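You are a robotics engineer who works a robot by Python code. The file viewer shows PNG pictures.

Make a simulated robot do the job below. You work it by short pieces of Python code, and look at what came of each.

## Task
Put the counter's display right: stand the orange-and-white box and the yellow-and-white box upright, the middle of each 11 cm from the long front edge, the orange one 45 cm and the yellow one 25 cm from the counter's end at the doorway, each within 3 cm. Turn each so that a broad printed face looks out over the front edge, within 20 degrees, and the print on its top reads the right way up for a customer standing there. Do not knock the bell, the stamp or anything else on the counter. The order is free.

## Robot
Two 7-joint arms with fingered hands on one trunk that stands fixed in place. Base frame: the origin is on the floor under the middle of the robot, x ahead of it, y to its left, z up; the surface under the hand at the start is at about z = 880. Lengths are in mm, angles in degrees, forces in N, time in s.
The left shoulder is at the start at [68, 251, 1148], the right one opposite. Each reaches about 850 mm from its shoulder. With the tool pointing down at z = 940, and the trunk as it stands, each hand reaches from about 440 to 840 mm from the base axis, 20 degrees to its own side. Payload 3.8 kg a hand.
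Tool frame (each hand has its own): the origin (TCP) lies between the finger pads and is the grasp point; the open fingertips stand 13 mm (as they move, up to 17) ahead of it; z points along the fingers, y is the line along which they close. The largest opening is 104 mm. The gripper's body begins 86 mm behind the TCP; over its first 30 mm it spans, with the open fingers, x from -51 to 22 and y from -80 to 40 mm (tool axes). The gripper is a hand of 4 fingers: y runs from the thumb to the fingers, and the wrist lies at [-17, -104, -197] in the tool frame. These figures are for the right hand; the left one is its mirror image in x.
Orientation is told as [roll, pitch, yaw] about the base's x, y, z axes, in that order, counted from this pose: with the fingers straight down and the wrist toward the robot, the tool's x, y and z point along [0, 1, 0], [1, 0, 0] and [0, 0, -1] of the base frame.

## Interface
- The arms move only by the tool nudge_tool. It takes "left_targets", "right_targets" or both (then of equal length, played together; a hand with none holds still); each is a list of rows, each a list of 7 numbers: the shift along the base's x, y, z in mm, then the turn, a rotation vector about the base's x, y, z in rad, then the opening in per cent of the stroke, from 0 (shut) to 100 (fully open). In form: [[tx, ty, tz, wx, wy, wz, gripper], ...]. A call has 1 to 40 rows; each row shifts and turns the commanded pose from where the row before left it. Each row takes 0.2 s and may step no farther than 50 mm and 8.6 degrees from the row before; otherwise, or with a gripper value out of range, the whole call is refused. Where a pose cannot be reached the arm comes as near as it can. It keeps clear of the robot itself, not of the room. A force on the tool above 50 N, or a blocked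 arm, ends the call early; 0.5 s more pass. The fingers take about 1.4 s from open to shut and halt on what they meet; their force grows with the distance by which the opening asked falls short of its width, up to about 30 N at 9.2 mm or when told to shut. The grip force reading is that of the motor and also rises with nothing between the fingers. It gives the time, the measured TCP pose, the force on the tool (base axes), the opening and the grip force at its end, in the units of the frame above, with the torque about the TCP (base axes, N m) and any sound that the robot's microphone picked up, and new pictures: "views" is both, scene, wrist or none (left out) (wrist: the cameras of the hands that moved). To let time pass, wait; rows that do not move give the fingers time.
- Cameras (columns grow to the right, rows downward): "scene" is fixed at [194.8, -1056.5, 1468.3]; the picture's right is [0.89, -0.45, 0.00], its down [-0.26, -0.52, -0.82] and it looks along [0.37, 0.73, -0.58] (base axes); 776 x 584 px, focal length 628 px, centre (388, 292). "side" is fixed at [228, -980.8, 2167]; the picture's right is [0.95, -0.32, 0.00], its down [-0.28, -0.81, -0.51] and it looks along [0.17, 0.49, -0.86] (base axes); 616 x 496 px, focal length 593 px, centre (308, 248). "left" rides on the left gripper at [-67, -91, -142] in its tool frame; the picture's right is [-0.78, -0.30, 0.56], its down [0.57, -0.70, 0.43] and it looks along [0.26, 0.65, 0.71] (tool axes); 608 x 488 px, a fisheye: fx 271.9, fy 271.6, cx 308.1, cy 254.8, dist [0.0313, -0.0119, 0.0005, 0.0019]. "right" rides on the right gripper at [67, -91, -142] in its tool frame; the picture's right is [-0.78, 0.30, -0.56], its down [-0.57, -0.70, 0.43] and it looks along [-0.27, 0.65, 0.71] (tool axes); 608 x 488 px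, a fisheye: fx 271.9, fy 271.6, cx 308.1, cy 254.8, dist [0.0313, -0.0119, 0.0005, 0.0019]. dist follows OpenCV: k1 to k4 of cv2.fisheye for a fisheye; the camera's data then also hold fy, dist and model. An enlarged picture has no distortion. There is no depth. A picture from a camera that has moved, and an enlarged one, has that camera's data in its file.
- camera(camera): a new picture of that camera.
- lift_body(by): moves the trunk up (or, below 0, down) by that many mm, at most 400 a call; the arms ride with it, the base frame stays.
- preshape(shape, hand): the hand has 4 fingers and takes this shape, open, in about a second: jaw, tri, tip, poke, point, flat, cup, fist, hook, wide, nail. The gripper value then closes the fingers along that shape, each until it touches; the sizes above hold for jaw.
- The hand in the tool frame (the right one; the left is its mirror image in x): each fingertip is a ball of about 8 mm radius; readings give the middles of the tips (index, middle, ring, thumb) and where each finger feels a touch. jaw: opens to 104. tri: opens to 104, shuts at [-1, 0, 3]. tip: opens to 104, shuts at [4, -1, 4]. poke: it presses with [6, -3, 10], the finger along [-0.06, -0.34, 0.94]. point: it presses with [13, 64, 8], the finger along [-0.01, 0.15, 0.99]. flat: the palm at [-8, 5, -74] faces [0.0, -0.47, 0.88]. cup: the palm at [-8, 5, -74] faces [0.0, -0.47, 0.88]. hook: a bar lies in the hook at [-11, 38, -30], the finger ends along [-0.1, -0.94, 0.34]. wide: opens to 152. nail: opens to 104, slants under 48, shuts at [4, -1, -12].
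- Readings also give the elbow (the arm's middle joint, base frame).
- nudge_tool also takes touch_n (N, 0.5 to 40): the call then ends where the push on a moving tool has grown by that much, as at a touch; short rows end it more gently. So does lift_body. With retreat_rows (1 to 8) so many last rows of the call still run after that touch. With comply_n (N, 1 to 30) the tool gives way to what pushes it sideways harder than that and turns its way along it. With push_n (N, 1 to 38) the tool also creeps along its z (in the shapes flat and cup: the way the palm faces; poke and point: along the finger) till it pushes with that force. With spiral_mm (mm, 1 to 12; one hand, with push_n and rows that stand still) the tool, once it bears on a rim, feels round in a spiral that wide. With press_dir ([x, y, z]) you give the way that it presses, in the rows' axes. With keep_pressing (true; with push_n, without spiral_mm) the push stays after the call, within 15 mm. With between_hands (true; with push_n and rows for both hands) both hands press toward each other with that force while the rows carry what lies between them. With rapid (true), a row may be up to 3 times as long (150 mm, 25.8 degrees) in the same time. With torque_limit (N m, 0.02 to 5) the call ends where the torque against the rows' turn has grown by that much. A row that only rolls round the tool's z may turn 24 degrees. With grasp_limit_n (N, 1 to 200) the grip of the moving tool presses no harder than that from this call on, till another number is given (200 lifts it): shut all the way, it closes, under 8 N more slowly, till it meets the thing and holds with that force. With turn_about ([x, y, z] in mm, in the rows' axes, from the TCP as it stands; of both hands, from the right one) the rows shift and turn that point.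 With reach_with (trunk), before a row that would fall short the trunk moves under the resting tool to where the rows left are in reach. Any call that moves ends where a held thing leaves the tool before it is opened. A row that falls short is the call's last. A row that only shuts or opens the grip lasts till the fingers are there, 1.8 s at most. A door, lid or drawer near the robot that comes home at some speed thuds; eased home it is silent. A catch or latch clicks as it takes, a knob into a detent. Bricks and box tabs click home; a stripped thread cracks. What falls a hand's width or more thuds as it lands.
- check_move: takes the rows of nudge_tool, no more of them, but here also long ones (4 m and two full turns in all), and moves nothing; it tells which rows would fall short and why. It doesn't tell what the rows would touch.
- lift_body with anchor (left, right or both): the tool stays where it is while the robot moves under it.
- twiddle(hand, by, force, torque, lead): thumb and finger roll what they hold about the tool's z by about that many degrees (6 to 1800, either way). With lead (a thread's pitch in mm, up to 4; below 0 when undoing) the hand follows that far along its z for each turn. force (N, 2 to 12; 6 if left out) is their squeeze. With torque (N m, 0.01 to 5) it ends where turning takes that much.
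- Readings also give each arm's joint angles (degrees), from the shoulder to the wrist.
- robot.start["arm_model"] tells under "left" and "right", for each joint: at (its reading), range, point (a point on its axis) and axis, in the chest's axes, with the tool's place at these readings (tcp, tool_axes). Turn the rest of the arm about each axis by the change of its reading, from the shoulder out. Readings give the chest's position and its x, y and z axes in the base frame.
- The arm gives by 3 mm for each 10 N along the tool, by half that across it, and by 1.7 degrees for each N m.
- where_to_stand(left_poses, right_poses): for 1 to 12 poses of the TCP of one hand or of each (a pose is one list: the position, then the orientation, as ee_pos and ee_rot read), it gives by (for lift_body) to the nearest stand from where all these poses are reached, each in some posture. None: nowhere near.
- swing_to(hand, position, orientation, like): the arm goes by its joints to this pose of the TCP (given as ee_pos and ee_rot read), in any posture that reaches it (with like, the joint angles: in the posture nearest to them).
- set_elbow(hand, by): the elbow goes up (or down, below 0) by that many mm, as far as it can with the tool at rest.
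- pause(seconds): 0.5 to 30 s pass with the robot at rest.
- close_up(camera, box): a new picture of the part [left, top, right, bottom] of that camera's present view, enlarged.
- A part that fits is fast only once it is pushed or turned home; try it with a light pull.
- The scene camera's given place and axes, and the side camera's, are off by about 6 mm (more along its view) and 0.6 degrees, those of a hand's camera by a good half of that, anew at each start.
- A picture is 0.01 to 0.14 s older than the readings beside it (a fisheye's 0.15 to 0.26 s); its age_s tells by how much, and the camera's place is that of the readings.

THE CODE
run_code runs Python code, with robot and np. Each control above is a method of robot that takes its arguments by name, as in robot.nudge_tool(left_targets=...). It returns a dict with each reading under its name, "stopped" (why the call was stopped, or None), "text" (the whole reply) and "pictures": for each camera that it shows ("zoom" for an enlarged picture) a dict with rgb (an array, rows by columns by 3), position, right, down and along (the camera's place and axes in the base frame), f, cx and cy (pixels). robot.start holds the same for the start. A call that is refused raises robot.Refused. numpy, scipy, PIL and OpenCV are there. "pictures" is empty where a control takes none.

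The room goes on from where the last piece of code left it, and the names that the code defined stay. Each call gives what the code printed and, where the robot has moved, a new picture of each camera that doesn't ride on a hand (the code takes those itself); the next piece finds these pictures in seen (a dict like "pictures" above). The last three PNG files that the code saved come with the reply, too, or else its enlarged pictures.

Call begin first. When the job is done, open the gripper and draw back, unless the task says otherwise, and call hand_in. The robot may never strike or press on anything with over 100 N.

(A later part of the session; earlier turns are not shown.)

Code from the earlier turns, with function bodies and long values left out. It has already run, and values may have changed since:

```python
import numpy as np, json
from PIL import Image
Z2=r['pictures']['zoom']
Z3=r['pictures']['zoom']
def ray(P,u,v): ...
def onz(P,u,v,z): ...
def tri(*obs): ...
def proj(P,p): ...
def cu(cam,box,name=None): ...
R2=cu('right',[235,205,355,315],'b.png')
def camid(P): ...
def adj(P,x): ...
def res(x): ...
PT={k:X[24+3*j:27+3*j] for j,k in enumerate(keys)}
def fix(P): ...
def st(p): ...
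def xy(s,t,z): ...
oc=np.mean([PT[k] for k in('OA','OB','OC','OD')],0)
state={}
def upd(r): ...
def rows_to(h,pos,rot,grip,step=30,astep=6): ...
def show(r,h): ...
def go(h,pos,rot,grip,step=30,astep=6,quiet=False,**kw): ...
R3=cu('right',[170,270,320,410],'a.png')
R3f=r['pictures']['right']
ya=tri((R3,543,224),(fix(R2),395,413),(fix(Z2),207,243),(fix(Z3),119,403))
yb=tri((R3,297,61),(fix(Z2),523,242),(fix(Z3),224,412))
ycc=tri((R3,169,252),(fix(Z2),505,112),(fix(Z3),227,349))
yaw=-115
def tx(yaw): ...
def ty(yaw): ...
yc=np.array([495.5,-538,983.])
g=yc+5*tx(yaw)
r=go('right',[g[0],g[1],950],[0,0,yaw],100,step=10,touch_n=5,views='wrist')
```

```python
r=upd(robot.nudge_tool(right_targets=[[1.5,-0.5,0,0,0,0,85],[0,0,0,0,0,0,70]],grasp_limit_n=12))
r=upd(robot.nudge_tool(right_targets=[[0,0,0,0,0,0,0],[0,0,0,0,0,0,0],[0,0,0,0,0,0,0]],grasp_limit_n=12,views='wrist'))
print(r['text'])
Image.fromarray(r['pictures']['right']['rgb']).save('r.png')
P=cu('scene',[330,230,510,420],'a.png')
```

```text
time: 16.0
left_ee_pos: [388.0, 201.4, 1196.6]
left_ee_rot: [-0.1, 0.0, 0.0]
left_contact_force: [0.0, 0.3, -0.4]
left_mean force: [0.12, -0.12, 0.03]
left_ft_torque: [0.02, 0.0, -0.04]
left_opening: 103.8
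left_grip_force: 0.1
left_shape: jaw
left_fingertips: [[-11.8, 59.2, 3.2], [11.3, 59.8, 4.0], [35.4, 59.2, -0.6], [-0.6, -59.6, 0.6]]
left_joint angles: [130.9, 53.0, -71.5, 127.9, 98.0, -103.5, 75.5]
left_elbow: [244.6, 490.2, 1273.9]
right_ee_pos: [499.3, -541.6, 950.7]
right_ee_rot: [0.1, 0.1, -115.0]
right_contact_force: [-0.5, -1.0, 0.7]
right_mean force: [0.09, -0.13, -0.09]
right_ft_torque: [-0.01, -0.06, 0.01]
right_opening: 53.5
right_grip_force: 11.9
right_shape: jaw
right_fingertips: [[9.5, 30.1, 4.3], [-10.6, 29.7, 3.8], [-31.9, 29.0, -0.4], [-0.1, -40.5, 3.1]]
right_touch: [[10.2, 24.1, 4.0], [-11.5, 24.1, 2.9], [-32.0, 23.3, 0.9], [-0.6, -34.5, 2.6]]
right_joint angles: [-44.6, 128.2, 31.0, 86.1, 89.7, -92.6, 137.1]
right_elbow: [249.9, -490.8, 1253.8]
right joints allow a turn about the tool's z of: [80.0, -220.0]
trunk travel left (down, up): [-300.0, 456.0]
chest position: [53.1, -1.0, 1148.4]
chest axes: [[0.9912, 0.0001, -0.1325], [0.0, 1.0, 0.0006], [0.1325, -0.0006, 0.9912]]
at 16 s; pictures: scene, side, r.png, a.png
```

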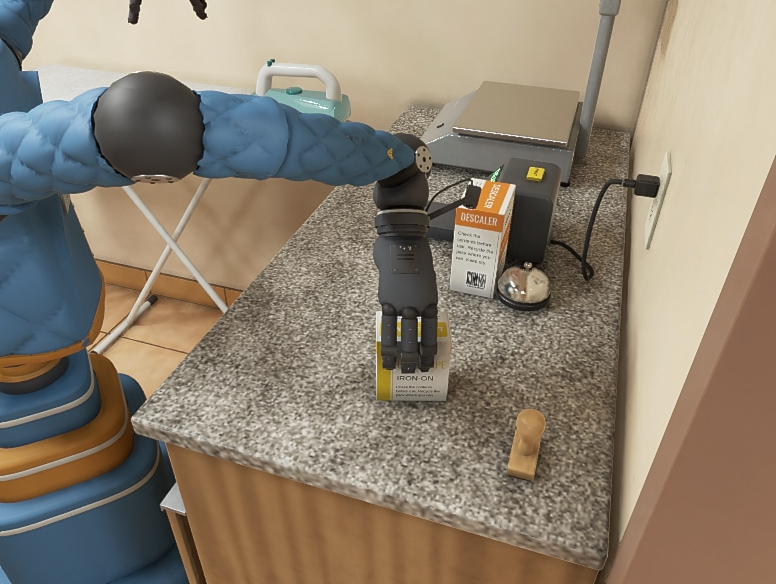

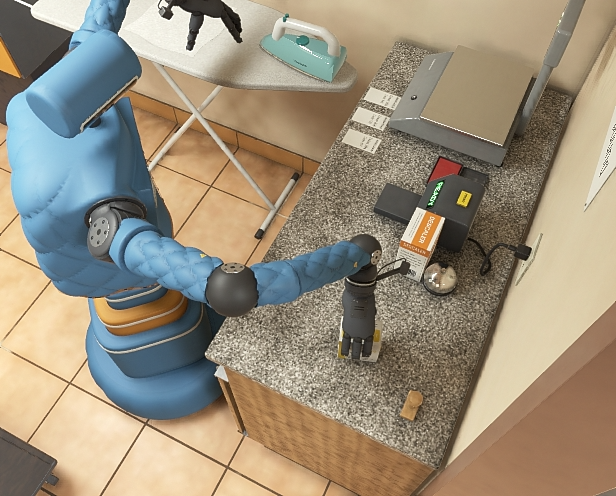

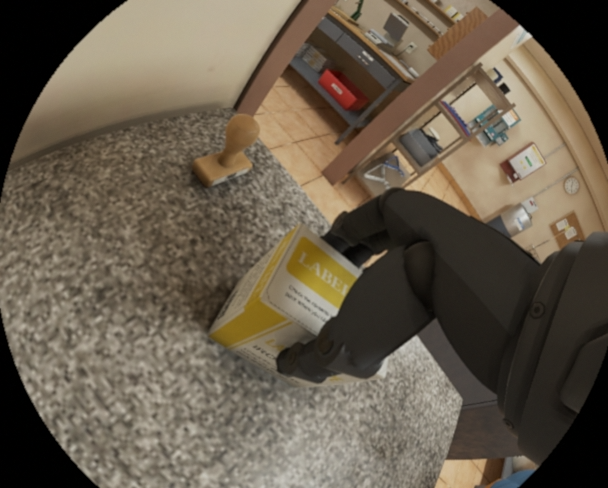

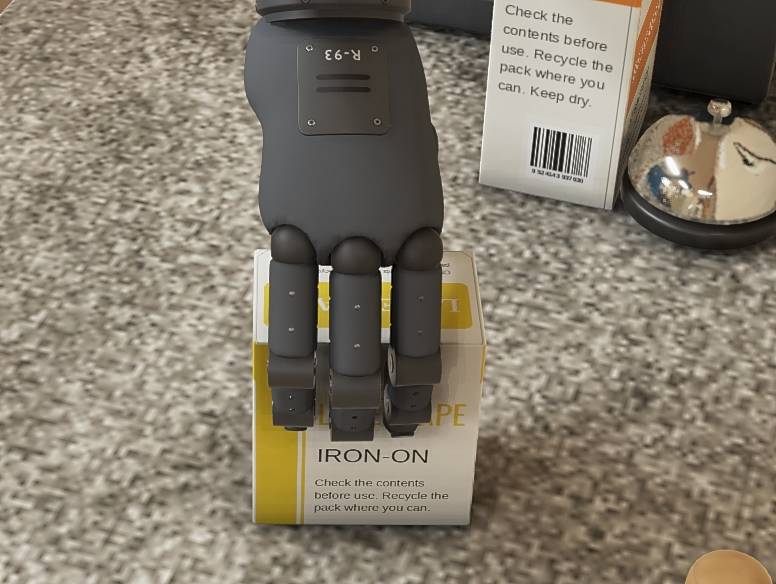

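```python
p=state['right'][0].copy(); zy=p[2]
r=go('right',p+[0,0,45],[0,0,-115],0,step=8)
r=upd(robot.pause(seconds=0.6)); print(r['right_mean force'],r['right_opening'],r.get('right_touch'))
yawF=-45.3
tgtY=xy(250,110,zy+45)+5.3*ty(yawF)+5.5*tx(yawF); print(tgtY)
print(robot.check_move(right_targets=rows_to('right',tgtY,[0,0,yawF],0,20,4)+[[0,0,-45,0,0,0,0]])['text'])
P=cu('scene',[330,230,510,420],'a.png')
```

```text
t 17.7 stopped None 
 ee_pos: [498.4, -543.2, 997.1] 
 ee_rot: [0.1, 0.1, -115.0] 
 contact_force: [1.0, 0.3, -0.3] 
 ft_torque: [0.01, 0.01, -0.01] 
 opening: 53.1 
 grip_force: 11.6 
 joint angles: [-39.2, 128.5, 31.2, 85.5, 91.1, -97.2, 133.7] 
 elbow: [240.1, -496.9, 1274.1]
[-0.21, -0.09, -0.91] 53.1 [[10.2, 23.9, 4.3], [-11.6, 23.7, 3.7], [-31.5, 23.9, -0.4], [-0.7, -35.2, 2.8]]
[ 426.2 -337.5  995.7]
every row is in reach
right fingertips at the last pose, as now bent (base frame): [[455.0, -351.0, 946.0], [441.0, -365.0, 946.0], [426.0, -379.0, 950.0], [399.0, -306.0, 946.0]]
at 18 s; pictures: scene, side, a.png
```

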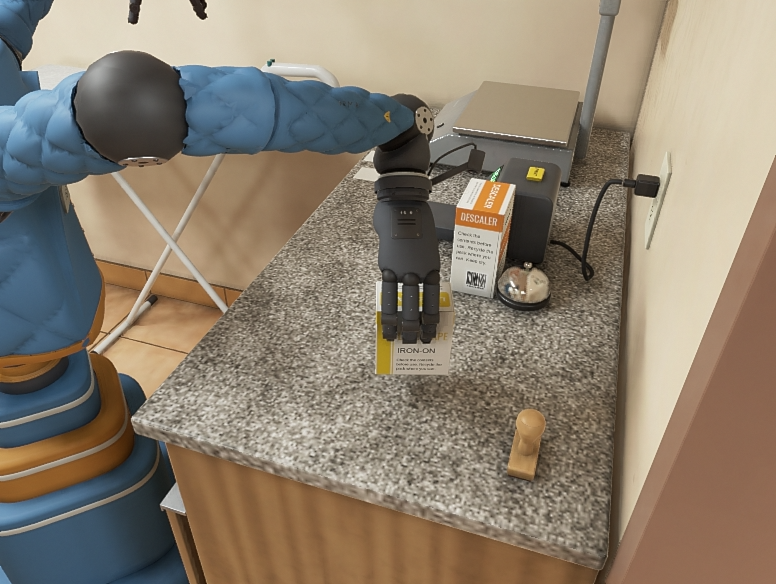

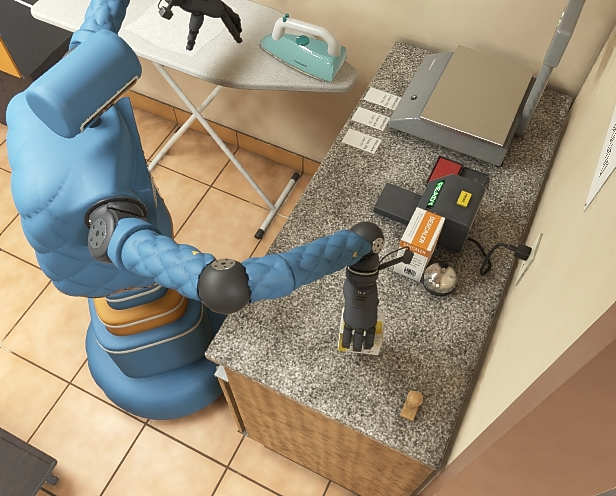

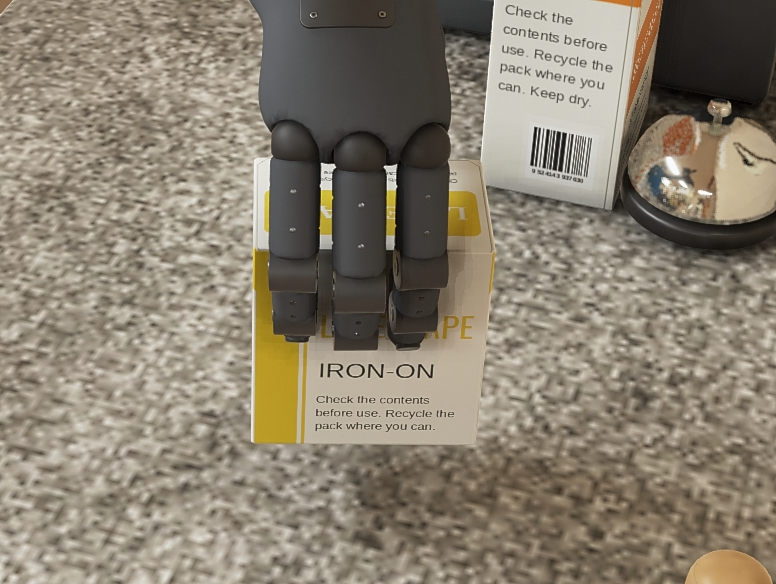

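```python
r=go('right',tgtY,[0,0,yawF],0,step=15,astep=4,views='wrist')
print(r.get('right_touch'))
W=r['pictures']['right'];Image.fromarray(W['rgb']).save('r.png')
P=cu('scene',[180,170,400,400],'a.png')
```

```text
t 20.2 stopped stopped in row 8 (right hand): the held thing left the tool; the commanded pose is now the measured one 
 ee_pos: [473.2, -466.0, 997.2] 
 ee_rot: [0.0, 0.1, -89.4] 
 contact_force: [-0.5, -0.1, -0.1] 
 ft_torque: [-0.01, 0.0, -0.02] 
 opening: 22.0 
 grip_force: 0.1 
 joint angles: [-30.6, 123.9, 31.3, 110.5, 82.2, -94.0, 130.0] 
 elbow: [208.6, -510.7, 1282.2]
None
at 21 s; pictures: scene, side, r.png, a.png
```

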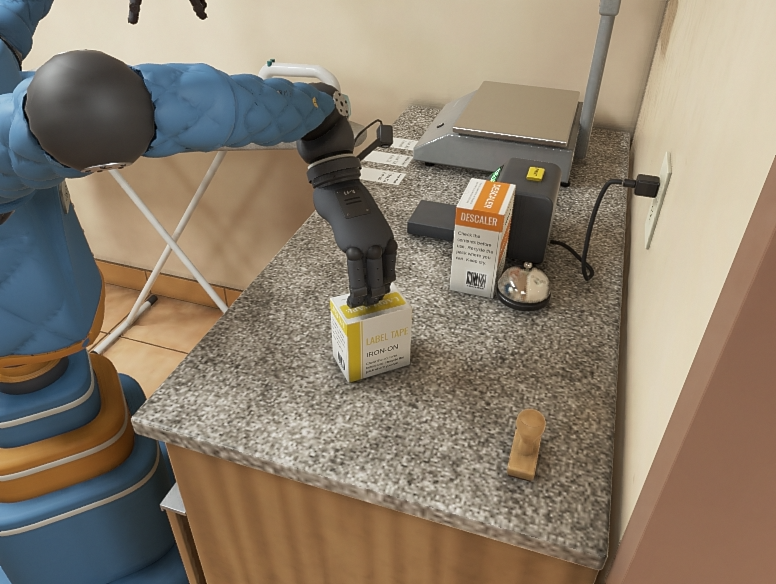

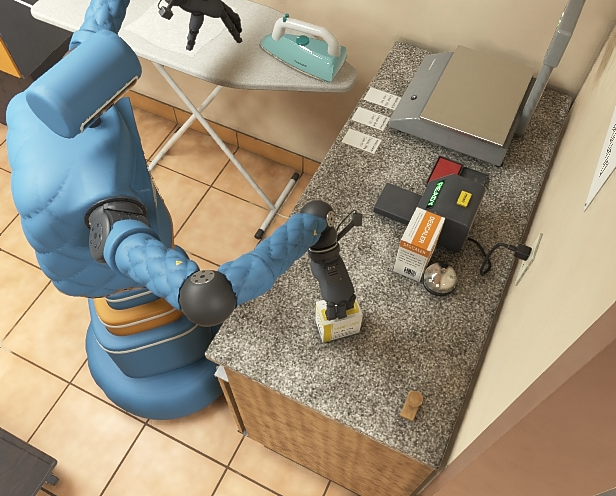

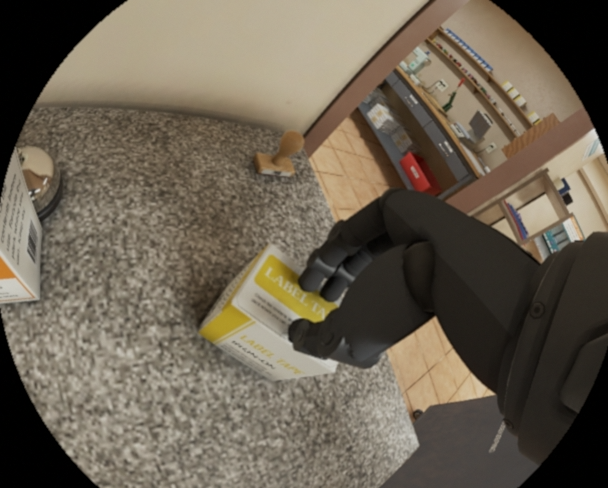

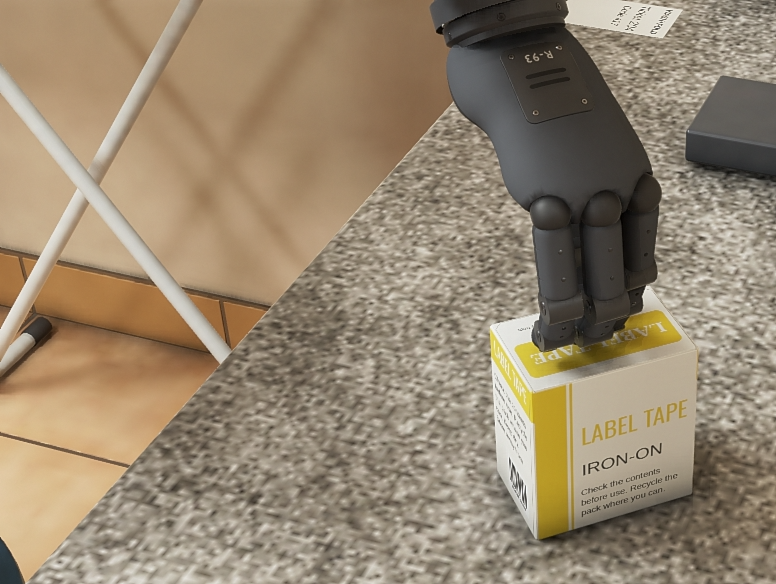

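```python
print(r['text'])
p,e=state['right']
r=go('right',p+[0,0,50],e,22,step=15)
r=go('right',state['right'][0]+[0,0,10],e,100,step=15)
r=upd(robot.nudge_tool(right_targets=[[0,0,0,0,0,0,100]],views='wrist'));show(r,'right')
W=r['pictures']['right'];Image.fromarray(W['rgb']).save('r.png')
R4=cu('right',[170,240,350,420],'a.png')
Z4=cu('scene',[300,270,440,400],'b.png')
```

```text
time: 20.2
left_ee_pos: [388.3, 201.3, 1196.5]
left_ee_rot: [-0.1, 0.0, 0.0]
left_contact_force: [0.4, 0.0, 0.3]
left_ft_torque: [0.02, 0.01, 0.02]
left_opening: 103.8
left_grip_force: 0.0
left_shape: jaw
left_fingertips: [[-11.8, 59.2, 3.2], [11.3, 59.8, 4.0], [35.4, 59.2, -0.6], [-0.6, -59.6, 0.6]]
left_joint angles: [131.0, 53.0, -71.5, 127.8, 98.0, -103.5, 75.5]
left_elbow: [244.2, 493.5, 1275.0]
right_ee_pos: [473.2, -466.0, 997.2]
right_ee_rot: [0.0, 0.1, -89.4]
right_contact_force: [-0.5, -0.1, -0.1]
right_ft_torque: [-0.01, 0.0, -0.02]
right_opening: 22.0
right_grip_force: 0.1
right_shape: jaw
right_fingertips: [[7.2, 16.1, 4.5], [-10.6, 17.9, 4.1], [-31.5, 20.7, 0.7], [0.2, -21.6, 3.1]]
right_joint angles: [-30.6, 123.9, 31.3, 110.5, 82.2, -94.0, 130.0]
right_elbow: [208.6, -510.7, 1282.2]
right joints allow a turn about the tool's z of: [80.0, -270.0]
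trunk travel left (down, up): [-300.0, 456.0]
chest position: [53.2, -1.0, 1148.0]
chest axes: [[0.9911, 0.0001, -0.1328], [0.0, 1.0, 0.0006], [0.1328, -0.0006, 0.9911]]
stopped in row 8 (right hand): the held thing left the tool; the commanded pose is now the measured one
t 22.1 stopped None 
 ee_pos: [473.3, -464.4, 1046.4] 
 ee_rot: [0.1, 0.1, -89.3] 
 contact_force: [0.0, 0.1, -0.1] 
 ft_torque: [-0.02, 0.0, 0.01] 
 opening: 21.8 
 grip_force: 0.0 
 joint angles: [-25.1, 124.9, 32.8, 108.6, 86.1, -98.2, 125.6] 
 elbow: [194.4, -508.2, 1302.0]
t 22.8 stopped None 
 ee_pos: [472.5, -465.1, 1056.5] 
 ee_rot: [0.0, 0.0, -89.4] 
 contact_force: [0.2, 0.7, 0.9] 
 ft_torque: [0.02, 0.02, 0.02] 
 opening: 52.8 
 grip_force: 0.0 
 joint angles: [-24.0, 125.2, 33.0, 108.0, 86.8, -99.2, 124.5] 
 elbow: [193.7, -506.1, 1302.8]
t 23.5 stopped None 
 ee_pos: [472.6, -464.9, 1056.6] 
 ee_rot: [0.0, 0.0, -89.4] 
 contact_force: [-0.3, 0.2, 0.3] 
 ft_torque: [0.02, 0.0, 0.0] 
 opening: 101.2 
 grip_force: 0.0 
 joint angles: [-24.0, 125.2, 33.0, 108.1, 86.8, -99.2, 124.5] 
 elbow: [193.7, -506.1, 1302.8]
at 24 s; pictures: scene, side, r.png, a.png, b.png
```

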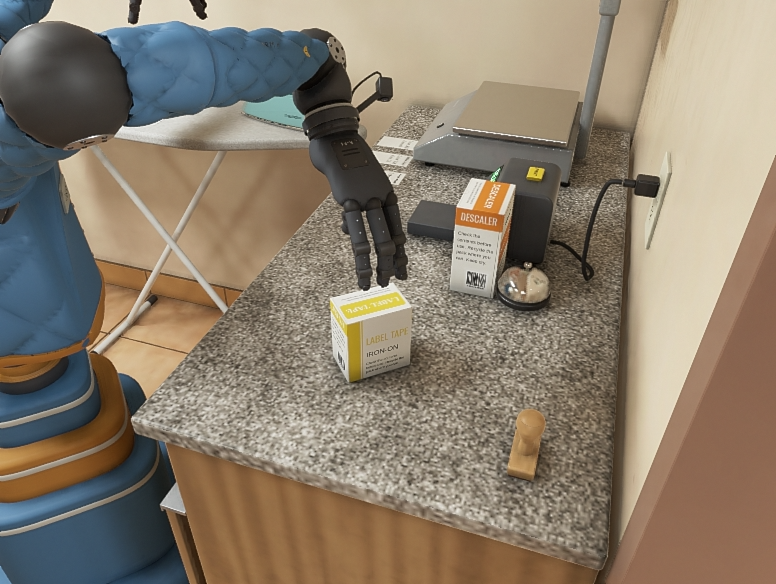

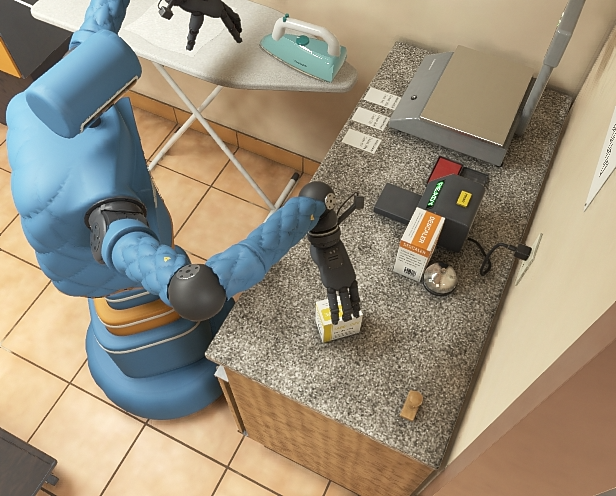

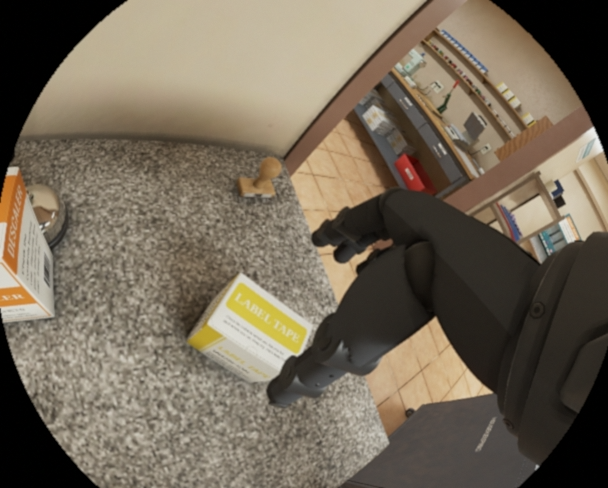

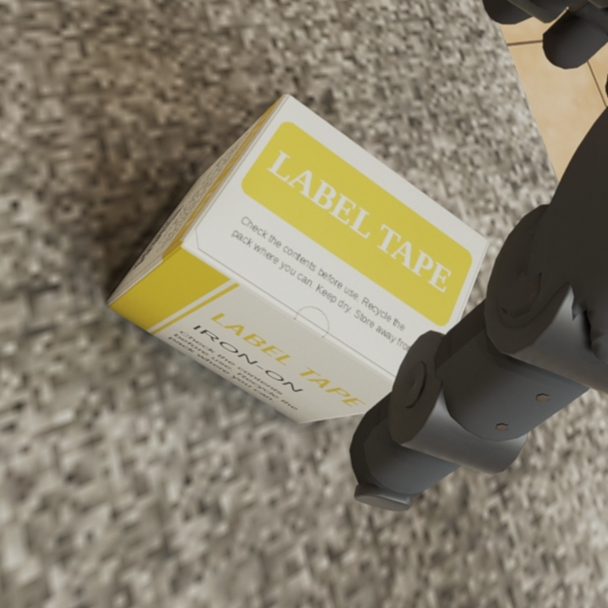

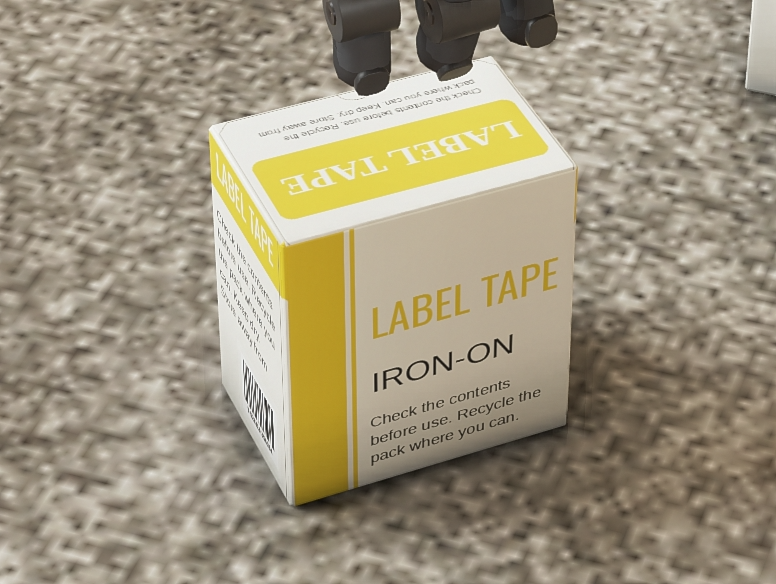

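```python
a=onz(R4,488,239,984);b=onz(R4,288,94,984);c=onz(R4,181,245,984)
print(a,b,c)
Z4f=fix(Z4)
a2,b2,c2,d2=[onz(Z4f,u,v,983) for u,v in[(287,244),(577,167),(491,57),(209,127)]]
print(a2,b2,c2,d2)
print(tri((R4,488,239),(Z4f,287,244)),tri((R4,288,94),(Z4f,577,167)),tri((R4,181,245),(Z4f,491,57)))
yc=((a+c)/2+(a2+b2+c2+d2)/4)/2
yaw=np.degrees(np.arctan2(*(b-a)[[1,0]]))-90; print(yc,yaw,np.degrees(np.arctan2(*(b2-a2)[[1,0]]))-90)
```

```text
[ 426.9 -498.   984. ] [ 514.1 -501.6  984. ] [ 516.8 -443.   984. ]
[ 427.9 -500.6  983. ] [ 515.  -505.3  983. ] [ 517.8 -446.6  983. ] [ 429.4 -441.8  983. ]
(array([ 427.2, -499.3,  982.6]), [1.1, 1.1]) (array([ 514.8, -503.5,  981.7]), [1.1, 1.1]) (array([ 517.6, -444.3,  981.6]), [1.2, 1.2])
[ 472.2 -472.   983.5] -92.34021800767921 -93.0679531282856
at 24 s; pictures: none, as the robot has not moved
```

```python
yaw=-92.5
g=yc+5*tx(yaw)+3*ty(yaw)
r=go('right',[g[0],g[1],1010],[0,0,yaw],100,step=15,quiet=True)
r=go('right',[g[0],g[1],941],[0,0,yaw],100,step=10,touch_n=5)
if not r['stopped']:
    r=upd(robot.nudge_tool(right_targets=[[0,0,0,0,0,0,70]],grasp_limit_n=20))
    r=upd(robot.nudge_tool(right_targets=[[0,0,0,0,0,0,0]]*3,grasp_limit_n=20,views='wrist'))
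    show(r,'right');print(r['right_fingertips'],r.get('right_touch'))
    Image.fromarray(r['pictures']['right']['rgb']).save('r.png')
    for i in range(2):
        r=upd(robot.pause(seconds=1)); print(r['right_mean force'],r['right_opening'],r['right_grip_force'],r.get('right_touch'))
P=cu('scene',[290,230,450,400],'b.png')
```

```text
t 27.9 stopped None 
 ee_pos: [475.1, -474.5, 939.9] 
 ee_rot: [-0.2, 0.0, -92.3] 
 contact_force: [-0.4, 0.0, -0.8] 
 ft_torque: [0.02, -0.01, 0.01] 
 opening: 101.2 
 grip_force: 0.0 
 joint angles: [-37.6, 125.1, 28.5, 109.1, 79.7, -88.1, 136.2] 
 elbow: [223.3, -505.0, 1264.5]
t 31.2 stopped None 
 ee_pos: [475.0, -474.6, 940.0] 
 ee_rot: [-0.2, 0.0, -92.3] 
 contact_force: [-0.3, -0.7, -0.1] 
 ft_torque: [0.03, -0.01, 0.0] 
 opening: 51.2 
 grip_force: 20.1 
 joint angles: [-37.6, 125.1, 28.5, 109.1, 79.7, -88.1, 136.1] 
 elbow: [223.3, -505.0, 1264.5]
[[9.7, 35.2, 4.2], [-11.4, 34.7, 3.7], [-32.4, 33.9, -0.7], [0.1, -34.9, 3.0]] [[9.7, 29.9, 4.0], [-11.7, 29.4, 3.6], [-31.9, 29.3, -0.7], [-0.1, -28.8, 2.3]]
[0.1, -0.03, 0.12] 51.2 20.1 [[9.4, 30.2, 4.7], [-10.8, 29.0, 4.1], [-31.8, 28.9, -0.4], [0.1, -29.0, 3.5]]
[0.34, 0.14, 0.2] 51.2 20.2 [[9.5, 29.9, 4.3], [-11.3, 28.9, 3.8], [-31.7, 29.5, 0.3], [0.1, -28.9, 2.9]]
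at 33 s; pictures: scene, side, r.png, b.png
```

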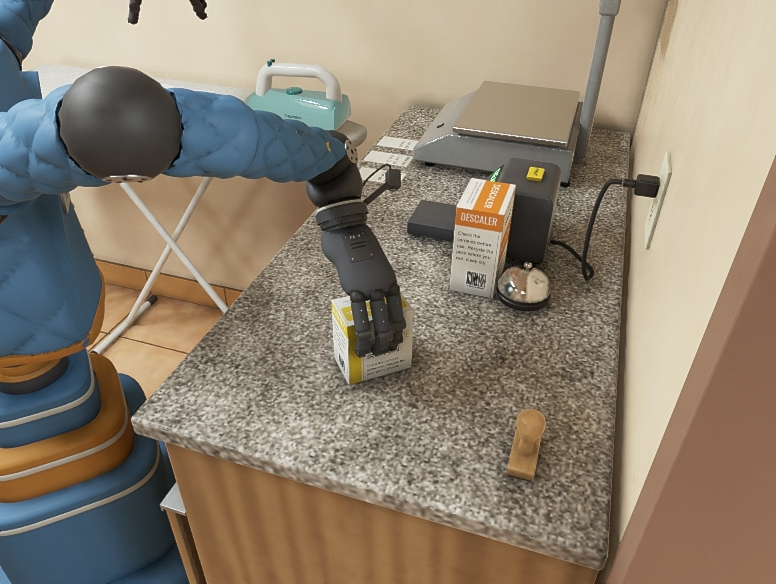

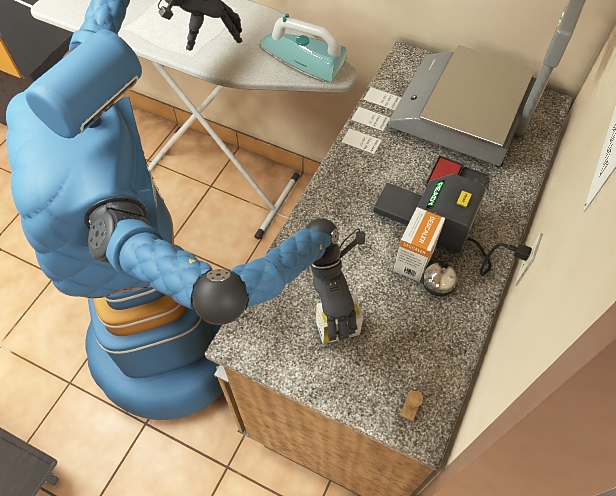

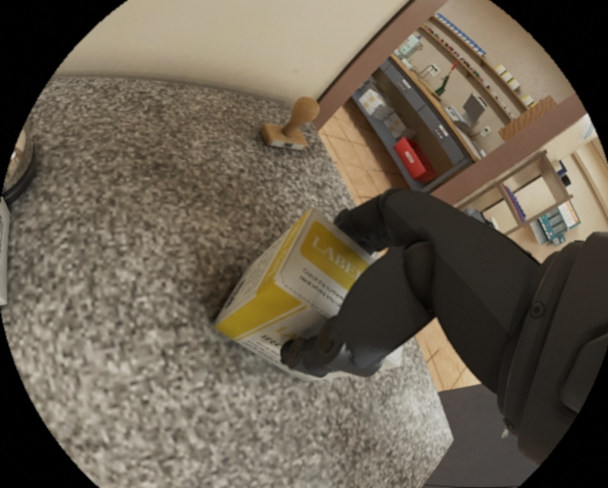

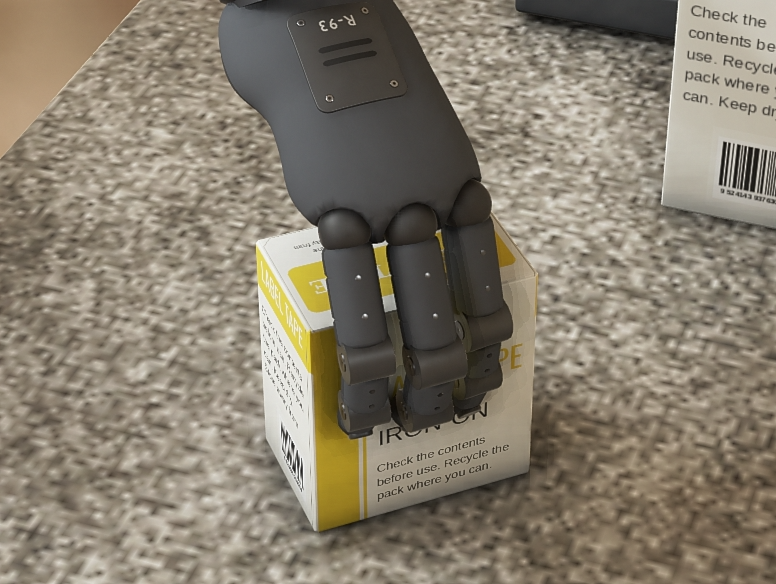

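```python
p=state['right'][0].copy(); zy=p[2]
r=go('right',p+[0,0,16],[0,0,-92.4],0,step=5,quiet=True)
print(r['stopped'],r['right_opening'],r['right_grip_force'],r.get('right_touch'))
tgtY=xy(250,110,zy+16)+3*tx(yawF)
p0=state['right'][0].copy()
for f in(1/3,2/3,1):
    if r['stopped']:break
    r=go('right',p0+(tgtY-p0)*f,[0,0,-92.4+(yawF+92.4)*f],0,step=8,astep=2.5,quiet=True)
    print(r['stopped'],r['right_ee_pos'],r['right_opening'],r['right_grip_force'],r.get('right_touch'))
show(r,'right')
W=robot.camera(camera='right')['pictures']['right'];Image.fromarray(W['rgb']).save('r.png')
P=cu('scene',[200,170,400,370],'b.png')
```

```text
None 50.9 20.1 [[10.1, 29.7, 4.1], [-10.9, 28.8, 3.8], [-32.4, 27.7, -0.1], [1.9, -29.8, 3.4]]
None [457.0, -429.2, 957.0] 50.7 20.3 [[9.7, 29.9, 4.3], [-10.5, 28.5, 4.7], [-32.1, 28.4, -1.2], [-0.3, -30.1, 3.1]]
None [438.4, -381.0, 955.0] 50.7 20.1 [[9.2, 29.7, 4.3], [-10.8, 28.1, 4.1], [-31.8, 27.8, 0.0], [0.1, -29.8, 2.6]]
None [421.6, -336.3, 959.0] 50.7 20.0 [[10.6, 30.1, 4.4], [-11.5, 29.0, 4.4], [-32.0, 28.4, -0.3], [-0.2, -29.3, 3.2]]
t 39.9 stopped None 
 ee_pos: [421.6, -336.3, 959.0] 
 ee_rot: [0.4, 0.3, -45.2] 
 contact_force: [0.2, 1.5, -0.4] 
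 ft_torque: [0.0, -0.01, 0.01] 
 opening: 50.7 
 grip_force: 20.0 
 joint angles: [-29.3, 123.4, 31.1, 140.6, 65.4, -81.0, 123.6] 
 elbow: [202.5, -510.5, 1287.8]
at 40 s; pictures: scene, side, r.png, b.png
```

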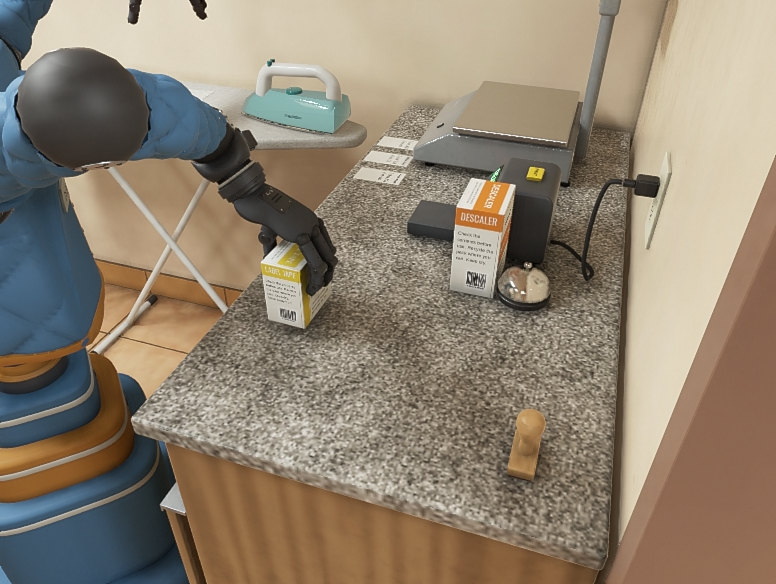

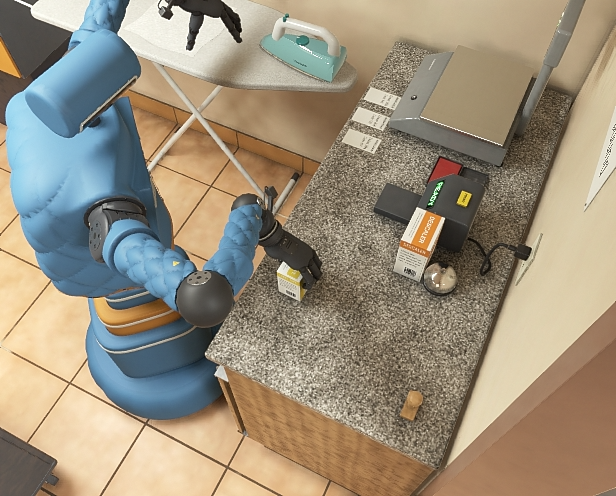

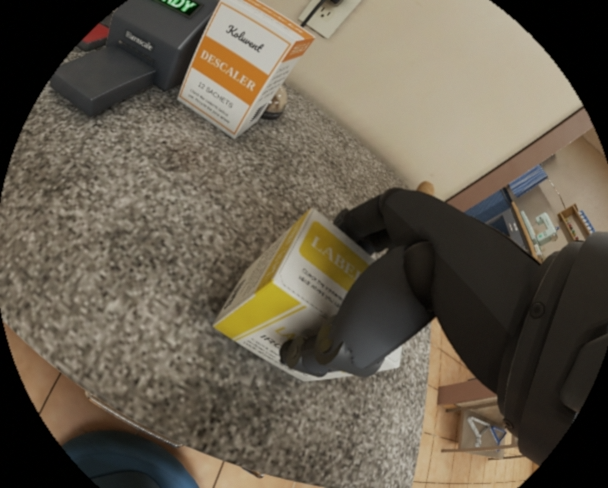

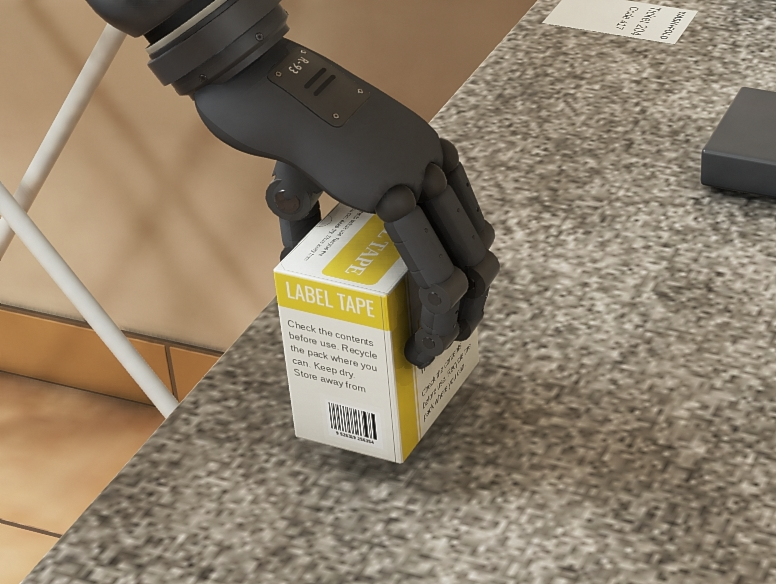

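```python
r=go('right',[tgtY[0],tgtY[1],zy+6],[0,0,yawF],0,step=4,quiet=True)
r=upd(robot.nudge_tool(right_targets=[[0,0,-1.5,0,0,0,0]]*9,touch_n=3));show(r,'right')
r=upd(robot.pause(seconds=0.6)); print(r['right_mean force'],r['right_ee_pos'],r['right_opening'])
P=cu('scene',[200,170,400,370],'b.png')
```

```text
t 42.8 stopped stopped in row 6 (right hand): the force on the tool changed by as much as was asked; the commanded pose now lies on the row's line, as far along as the tool got 
 ee_pos: [420.7, -335.6, 941.3] 
 ee_rot: [0.0, -0.2, -45.3] 
 contact_force: [-0.7, -0.6, -0.2] 
 ft_torque: [-0.01, 0.0, -0.01] 
 opening: 50.5 
 grip_force: 20.0 
 joint angles: [-32.7, 124.6, 30.2, 140.9, 61.9, -80.5, 126.8] 
 elbow: [212.1, -504.8, 1282.6]
[0.12, -0.17, 0.33] [420.9, -335.4, 941.2] 50.5
at 43 s; pictures: scene, side, b.png
```

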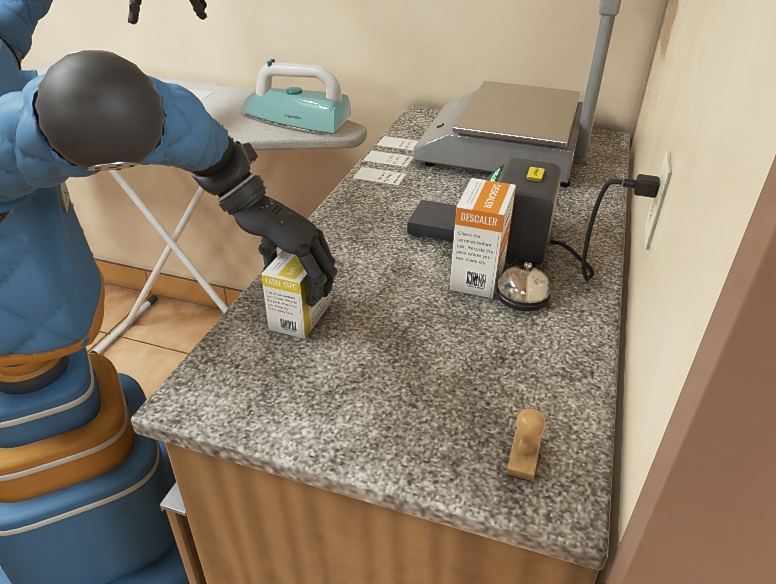

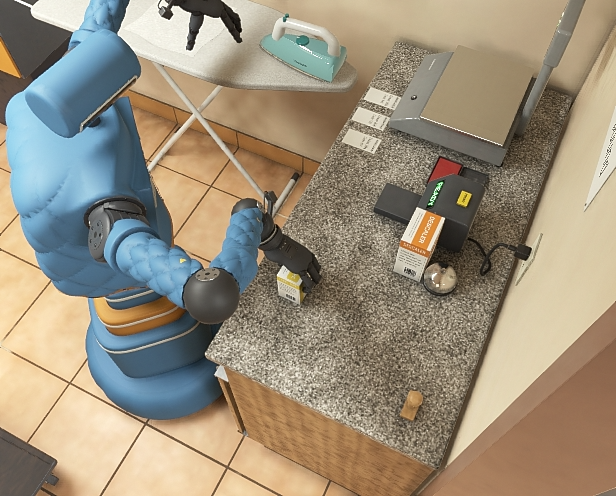

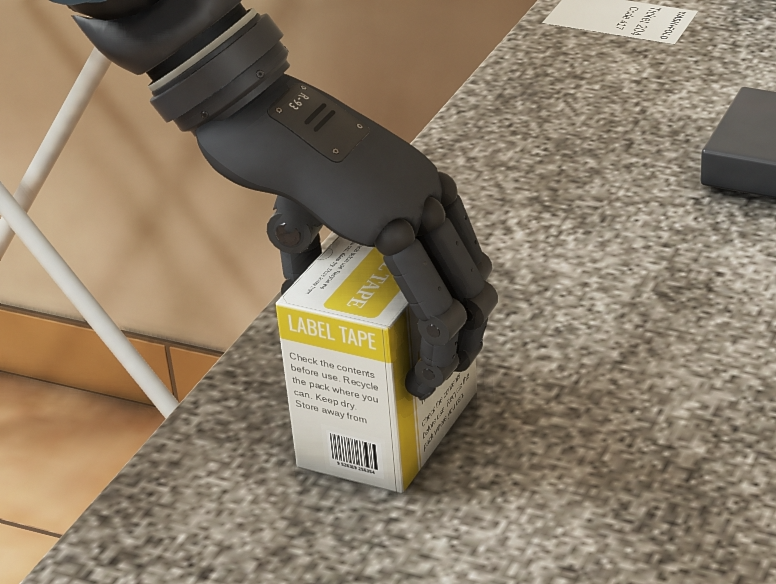

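```python
r=upd(robot.nudge_tool(right_targets=[[0,0,0,0,0,0,62]]))
r=upd(robot.nudge_tool(right_targets=[[0,0,0,0,0,0,100]]));show(r,'right')
p,e=state['right']
r=go('right',p+[0,0,60],[0,0,yawF],100,step=10,quiet=True)
r=go('right',p+[0,0,140],[0,0,yawF],100,step=20,views='wrist')
W=r['pictures']['right'];Image.fromarray(W['rgb']).save('r.png')
Z5=cu('scene',[230,220,370,360],'b.png')
R5=cu('right',[170,270,330,420],'a.png')
yawO=-45.6
gO=oc+5*tx(yawO)
p=state['right'][0]
print(robot.check_move(right_targets=[[*(np.r_[gO[:2],1080]-p),0,0,0,100],[0,0,-92,0,0,0,100],[0,0,15,0,0,0,100],[*(xy(450,110,0)-np.r_[oc[:2],0]),0,0,0,100],[0,0,-15,0,0,0,100]])['text'])
```

```text
t 49.9 stopped None 
 ee_pos: [420.9, -335.3, 941.0] 
 ee_rot: [0.0, -0.2, -45.3] 
 contact_force: [0.2, -0.6, 0.3] 
 ft_torque: [0.03, 0.02, 0.03] 
 opening: 96.2 
 grip_force: 0.0 
 joint angles: [-32.9, 124.7, 30.3, 140.8, 61.8, -80.4, 127.0] 
 elbow: [212.1, -504.8, 1282.6]
t 53.8 stopped None 
 ee_pos: [421.0, -334.9, 1082.1] 
 ee_rot: [0.0, 0.2, -45.3] 
 contact_force: [0.4, -0.4, -0.8] 
 ft_torque: [0.02, -0.01, 0.02] 
 opening: 96.2 
 grip_force: 0.0 
 joint angles: [-12.9, 123.1, 39.2, 134.4, 86.7, -88.8, 107.3] 
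 elbow: [155.8, -511.8, 1321.8]
right hand would fall short: row 1, 2, 3, 5 (row 1: joint 1, 2 at its end (1 is at the shoulder); short by 17.0 mm and 0.0 degrees; another posture of the arm reaches the last pose; with reach_with the robot looks for a place from which the rows are in reach)
right fingertips at the last pose, as now bent (base frame): [[612.0, -224.0, 983.0], [599.0, -244.0, 983.0], [582.0, -260.0, 987.0], [523.0, -150.0, 987.0]]
at 57 s; pictures: scene, side, r.png, b.png, a.png
```

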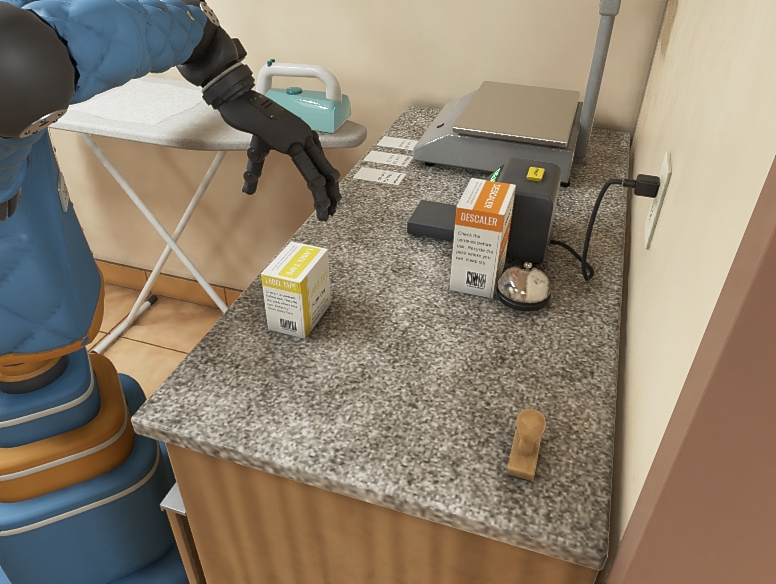

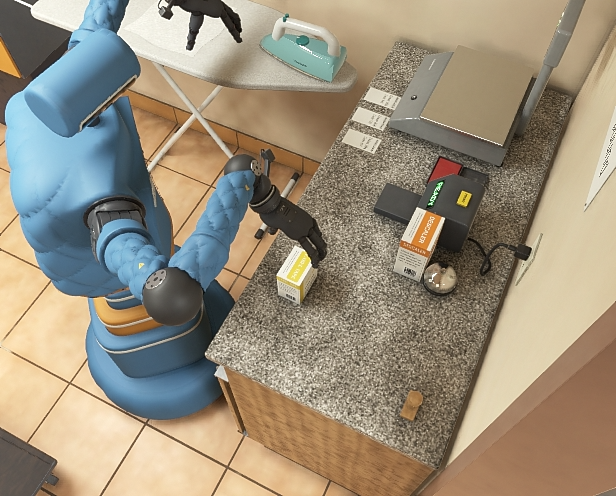

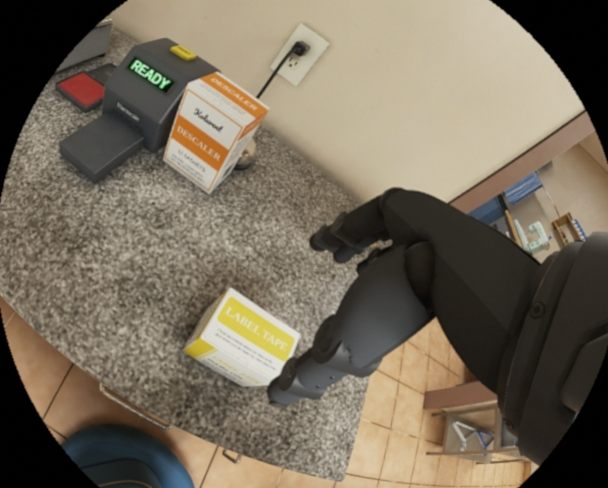

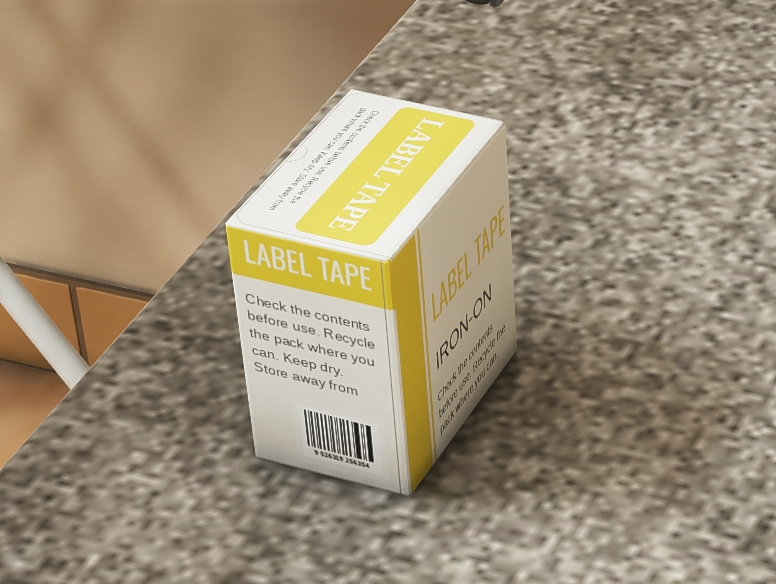

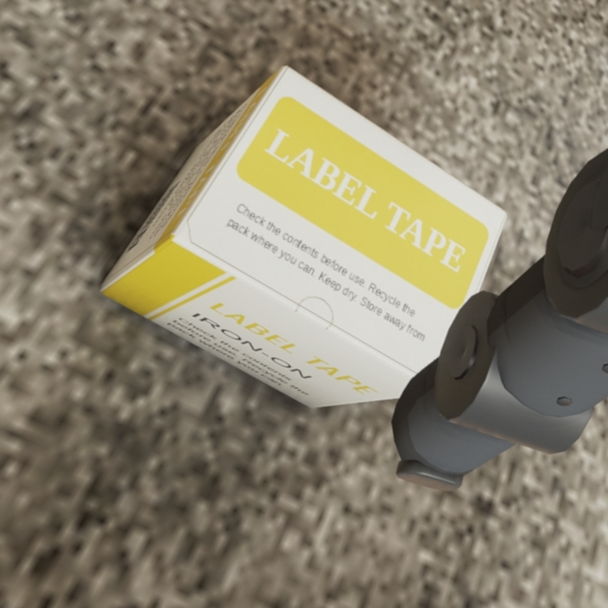

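```python
Z5f=fix(Z5)
q=[st(onz(Z5f,u,v,982.5)) for u,v in[(227,226),(390,261),(504,122),(352,89)]];print(q,np.mean(q,0))
q=[st(onz(R5,u,v,983)) for u,v in[(507,213),(286,65),(172,238)]];print(q,(q[0]+q[2])/2)
print('edge',[st(onz(W,u,v,882.5)) for u,v in[(346,481),(10,304),(180,432),(369,380)]])
r=upd(robot.set_elbow(hand='right',by=-150));show(r,'right')
p=state['right'][0]
def chk():
    p=state['right'][0]
    print(robot.check_move(right_targets=[[*(np.r_[gO[:2],1075]-p),0,0,0,100],[0,0,-85,0,0,0,100],[0,0,15,0,0,0,100],[*(xy(450,110,0)-np.r_[oc[:2],0]),0,0,0,100],[0,0,-15,0,0,0,100],[0,0,100,0,0,0,100]])['text'])
chk()
for z in (990,1075):
    print(z,robot.where_to_stand(right_poses=[[gO[0],gO[1],z,0,0,yawO]])['text'],robot.where_to_stand(right_poses=[[*xy(455,110,z),0,0,yawO]])['text'])
```

```text
[array([205.5,  81.7, 982.5]), array([204.7, 140.3, 982.5]), array([293.7, 142.1, 982.5]), array([296.4,  83. , 982.5])] [250.1 111.8 982.5]
[array([204.6, 139. , 983. ]), array([293.2, 141.3, 983. ]), array([294.5,  82. , 983. ])] [249.5 110.5 983. ]
edge [array([ -5.5,   0.1, 882.5]), array([502.9,  -3.5, 882.5]), array([253.3,  -7.5, 882.5]), array([  1.2, 176.6, 882.5])]
t 60.8 stopped None 
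 ee_pos: [421.9, -335.2, 1080.9] 
 ee_rot: [0.0, 0.1, -45.3] 
 contact_force: [0.3, 0.5, 0.0] 
 ft_torque: [-0.01, -0.03, 0.0] 
 opening: 96.2 
 grip_force: 0.0 
 joint angles: [-61.6, 113.1, 95.8, 134.3, 77.2, -114.6, 103.7] 
 elbow: [210.3, -539.1, 1209.1]
right hand would fall short: row 1, 2, 3, 4, 5, 6 (row 1: joint 1, 2 at its end (1 is at the shoulder); short by 16.0 mm and 0.0 degrees; another posture of the arm reaches the last pose; with reach_with the robot looks for a place from which the rows are in reach)
right fingertips at the last pose, as now bent (base frame): [[611.0, -224.0, 1087.0], [598.0, -243.0, 1087.0], [581.0, -260.0, 1090.0], [522.0, -150.0, 1090.0]]
990 by: -100.0 by: 0.0
1075 by: 0.0 by: 0.0
at 63 s; pictures: scene, side
```

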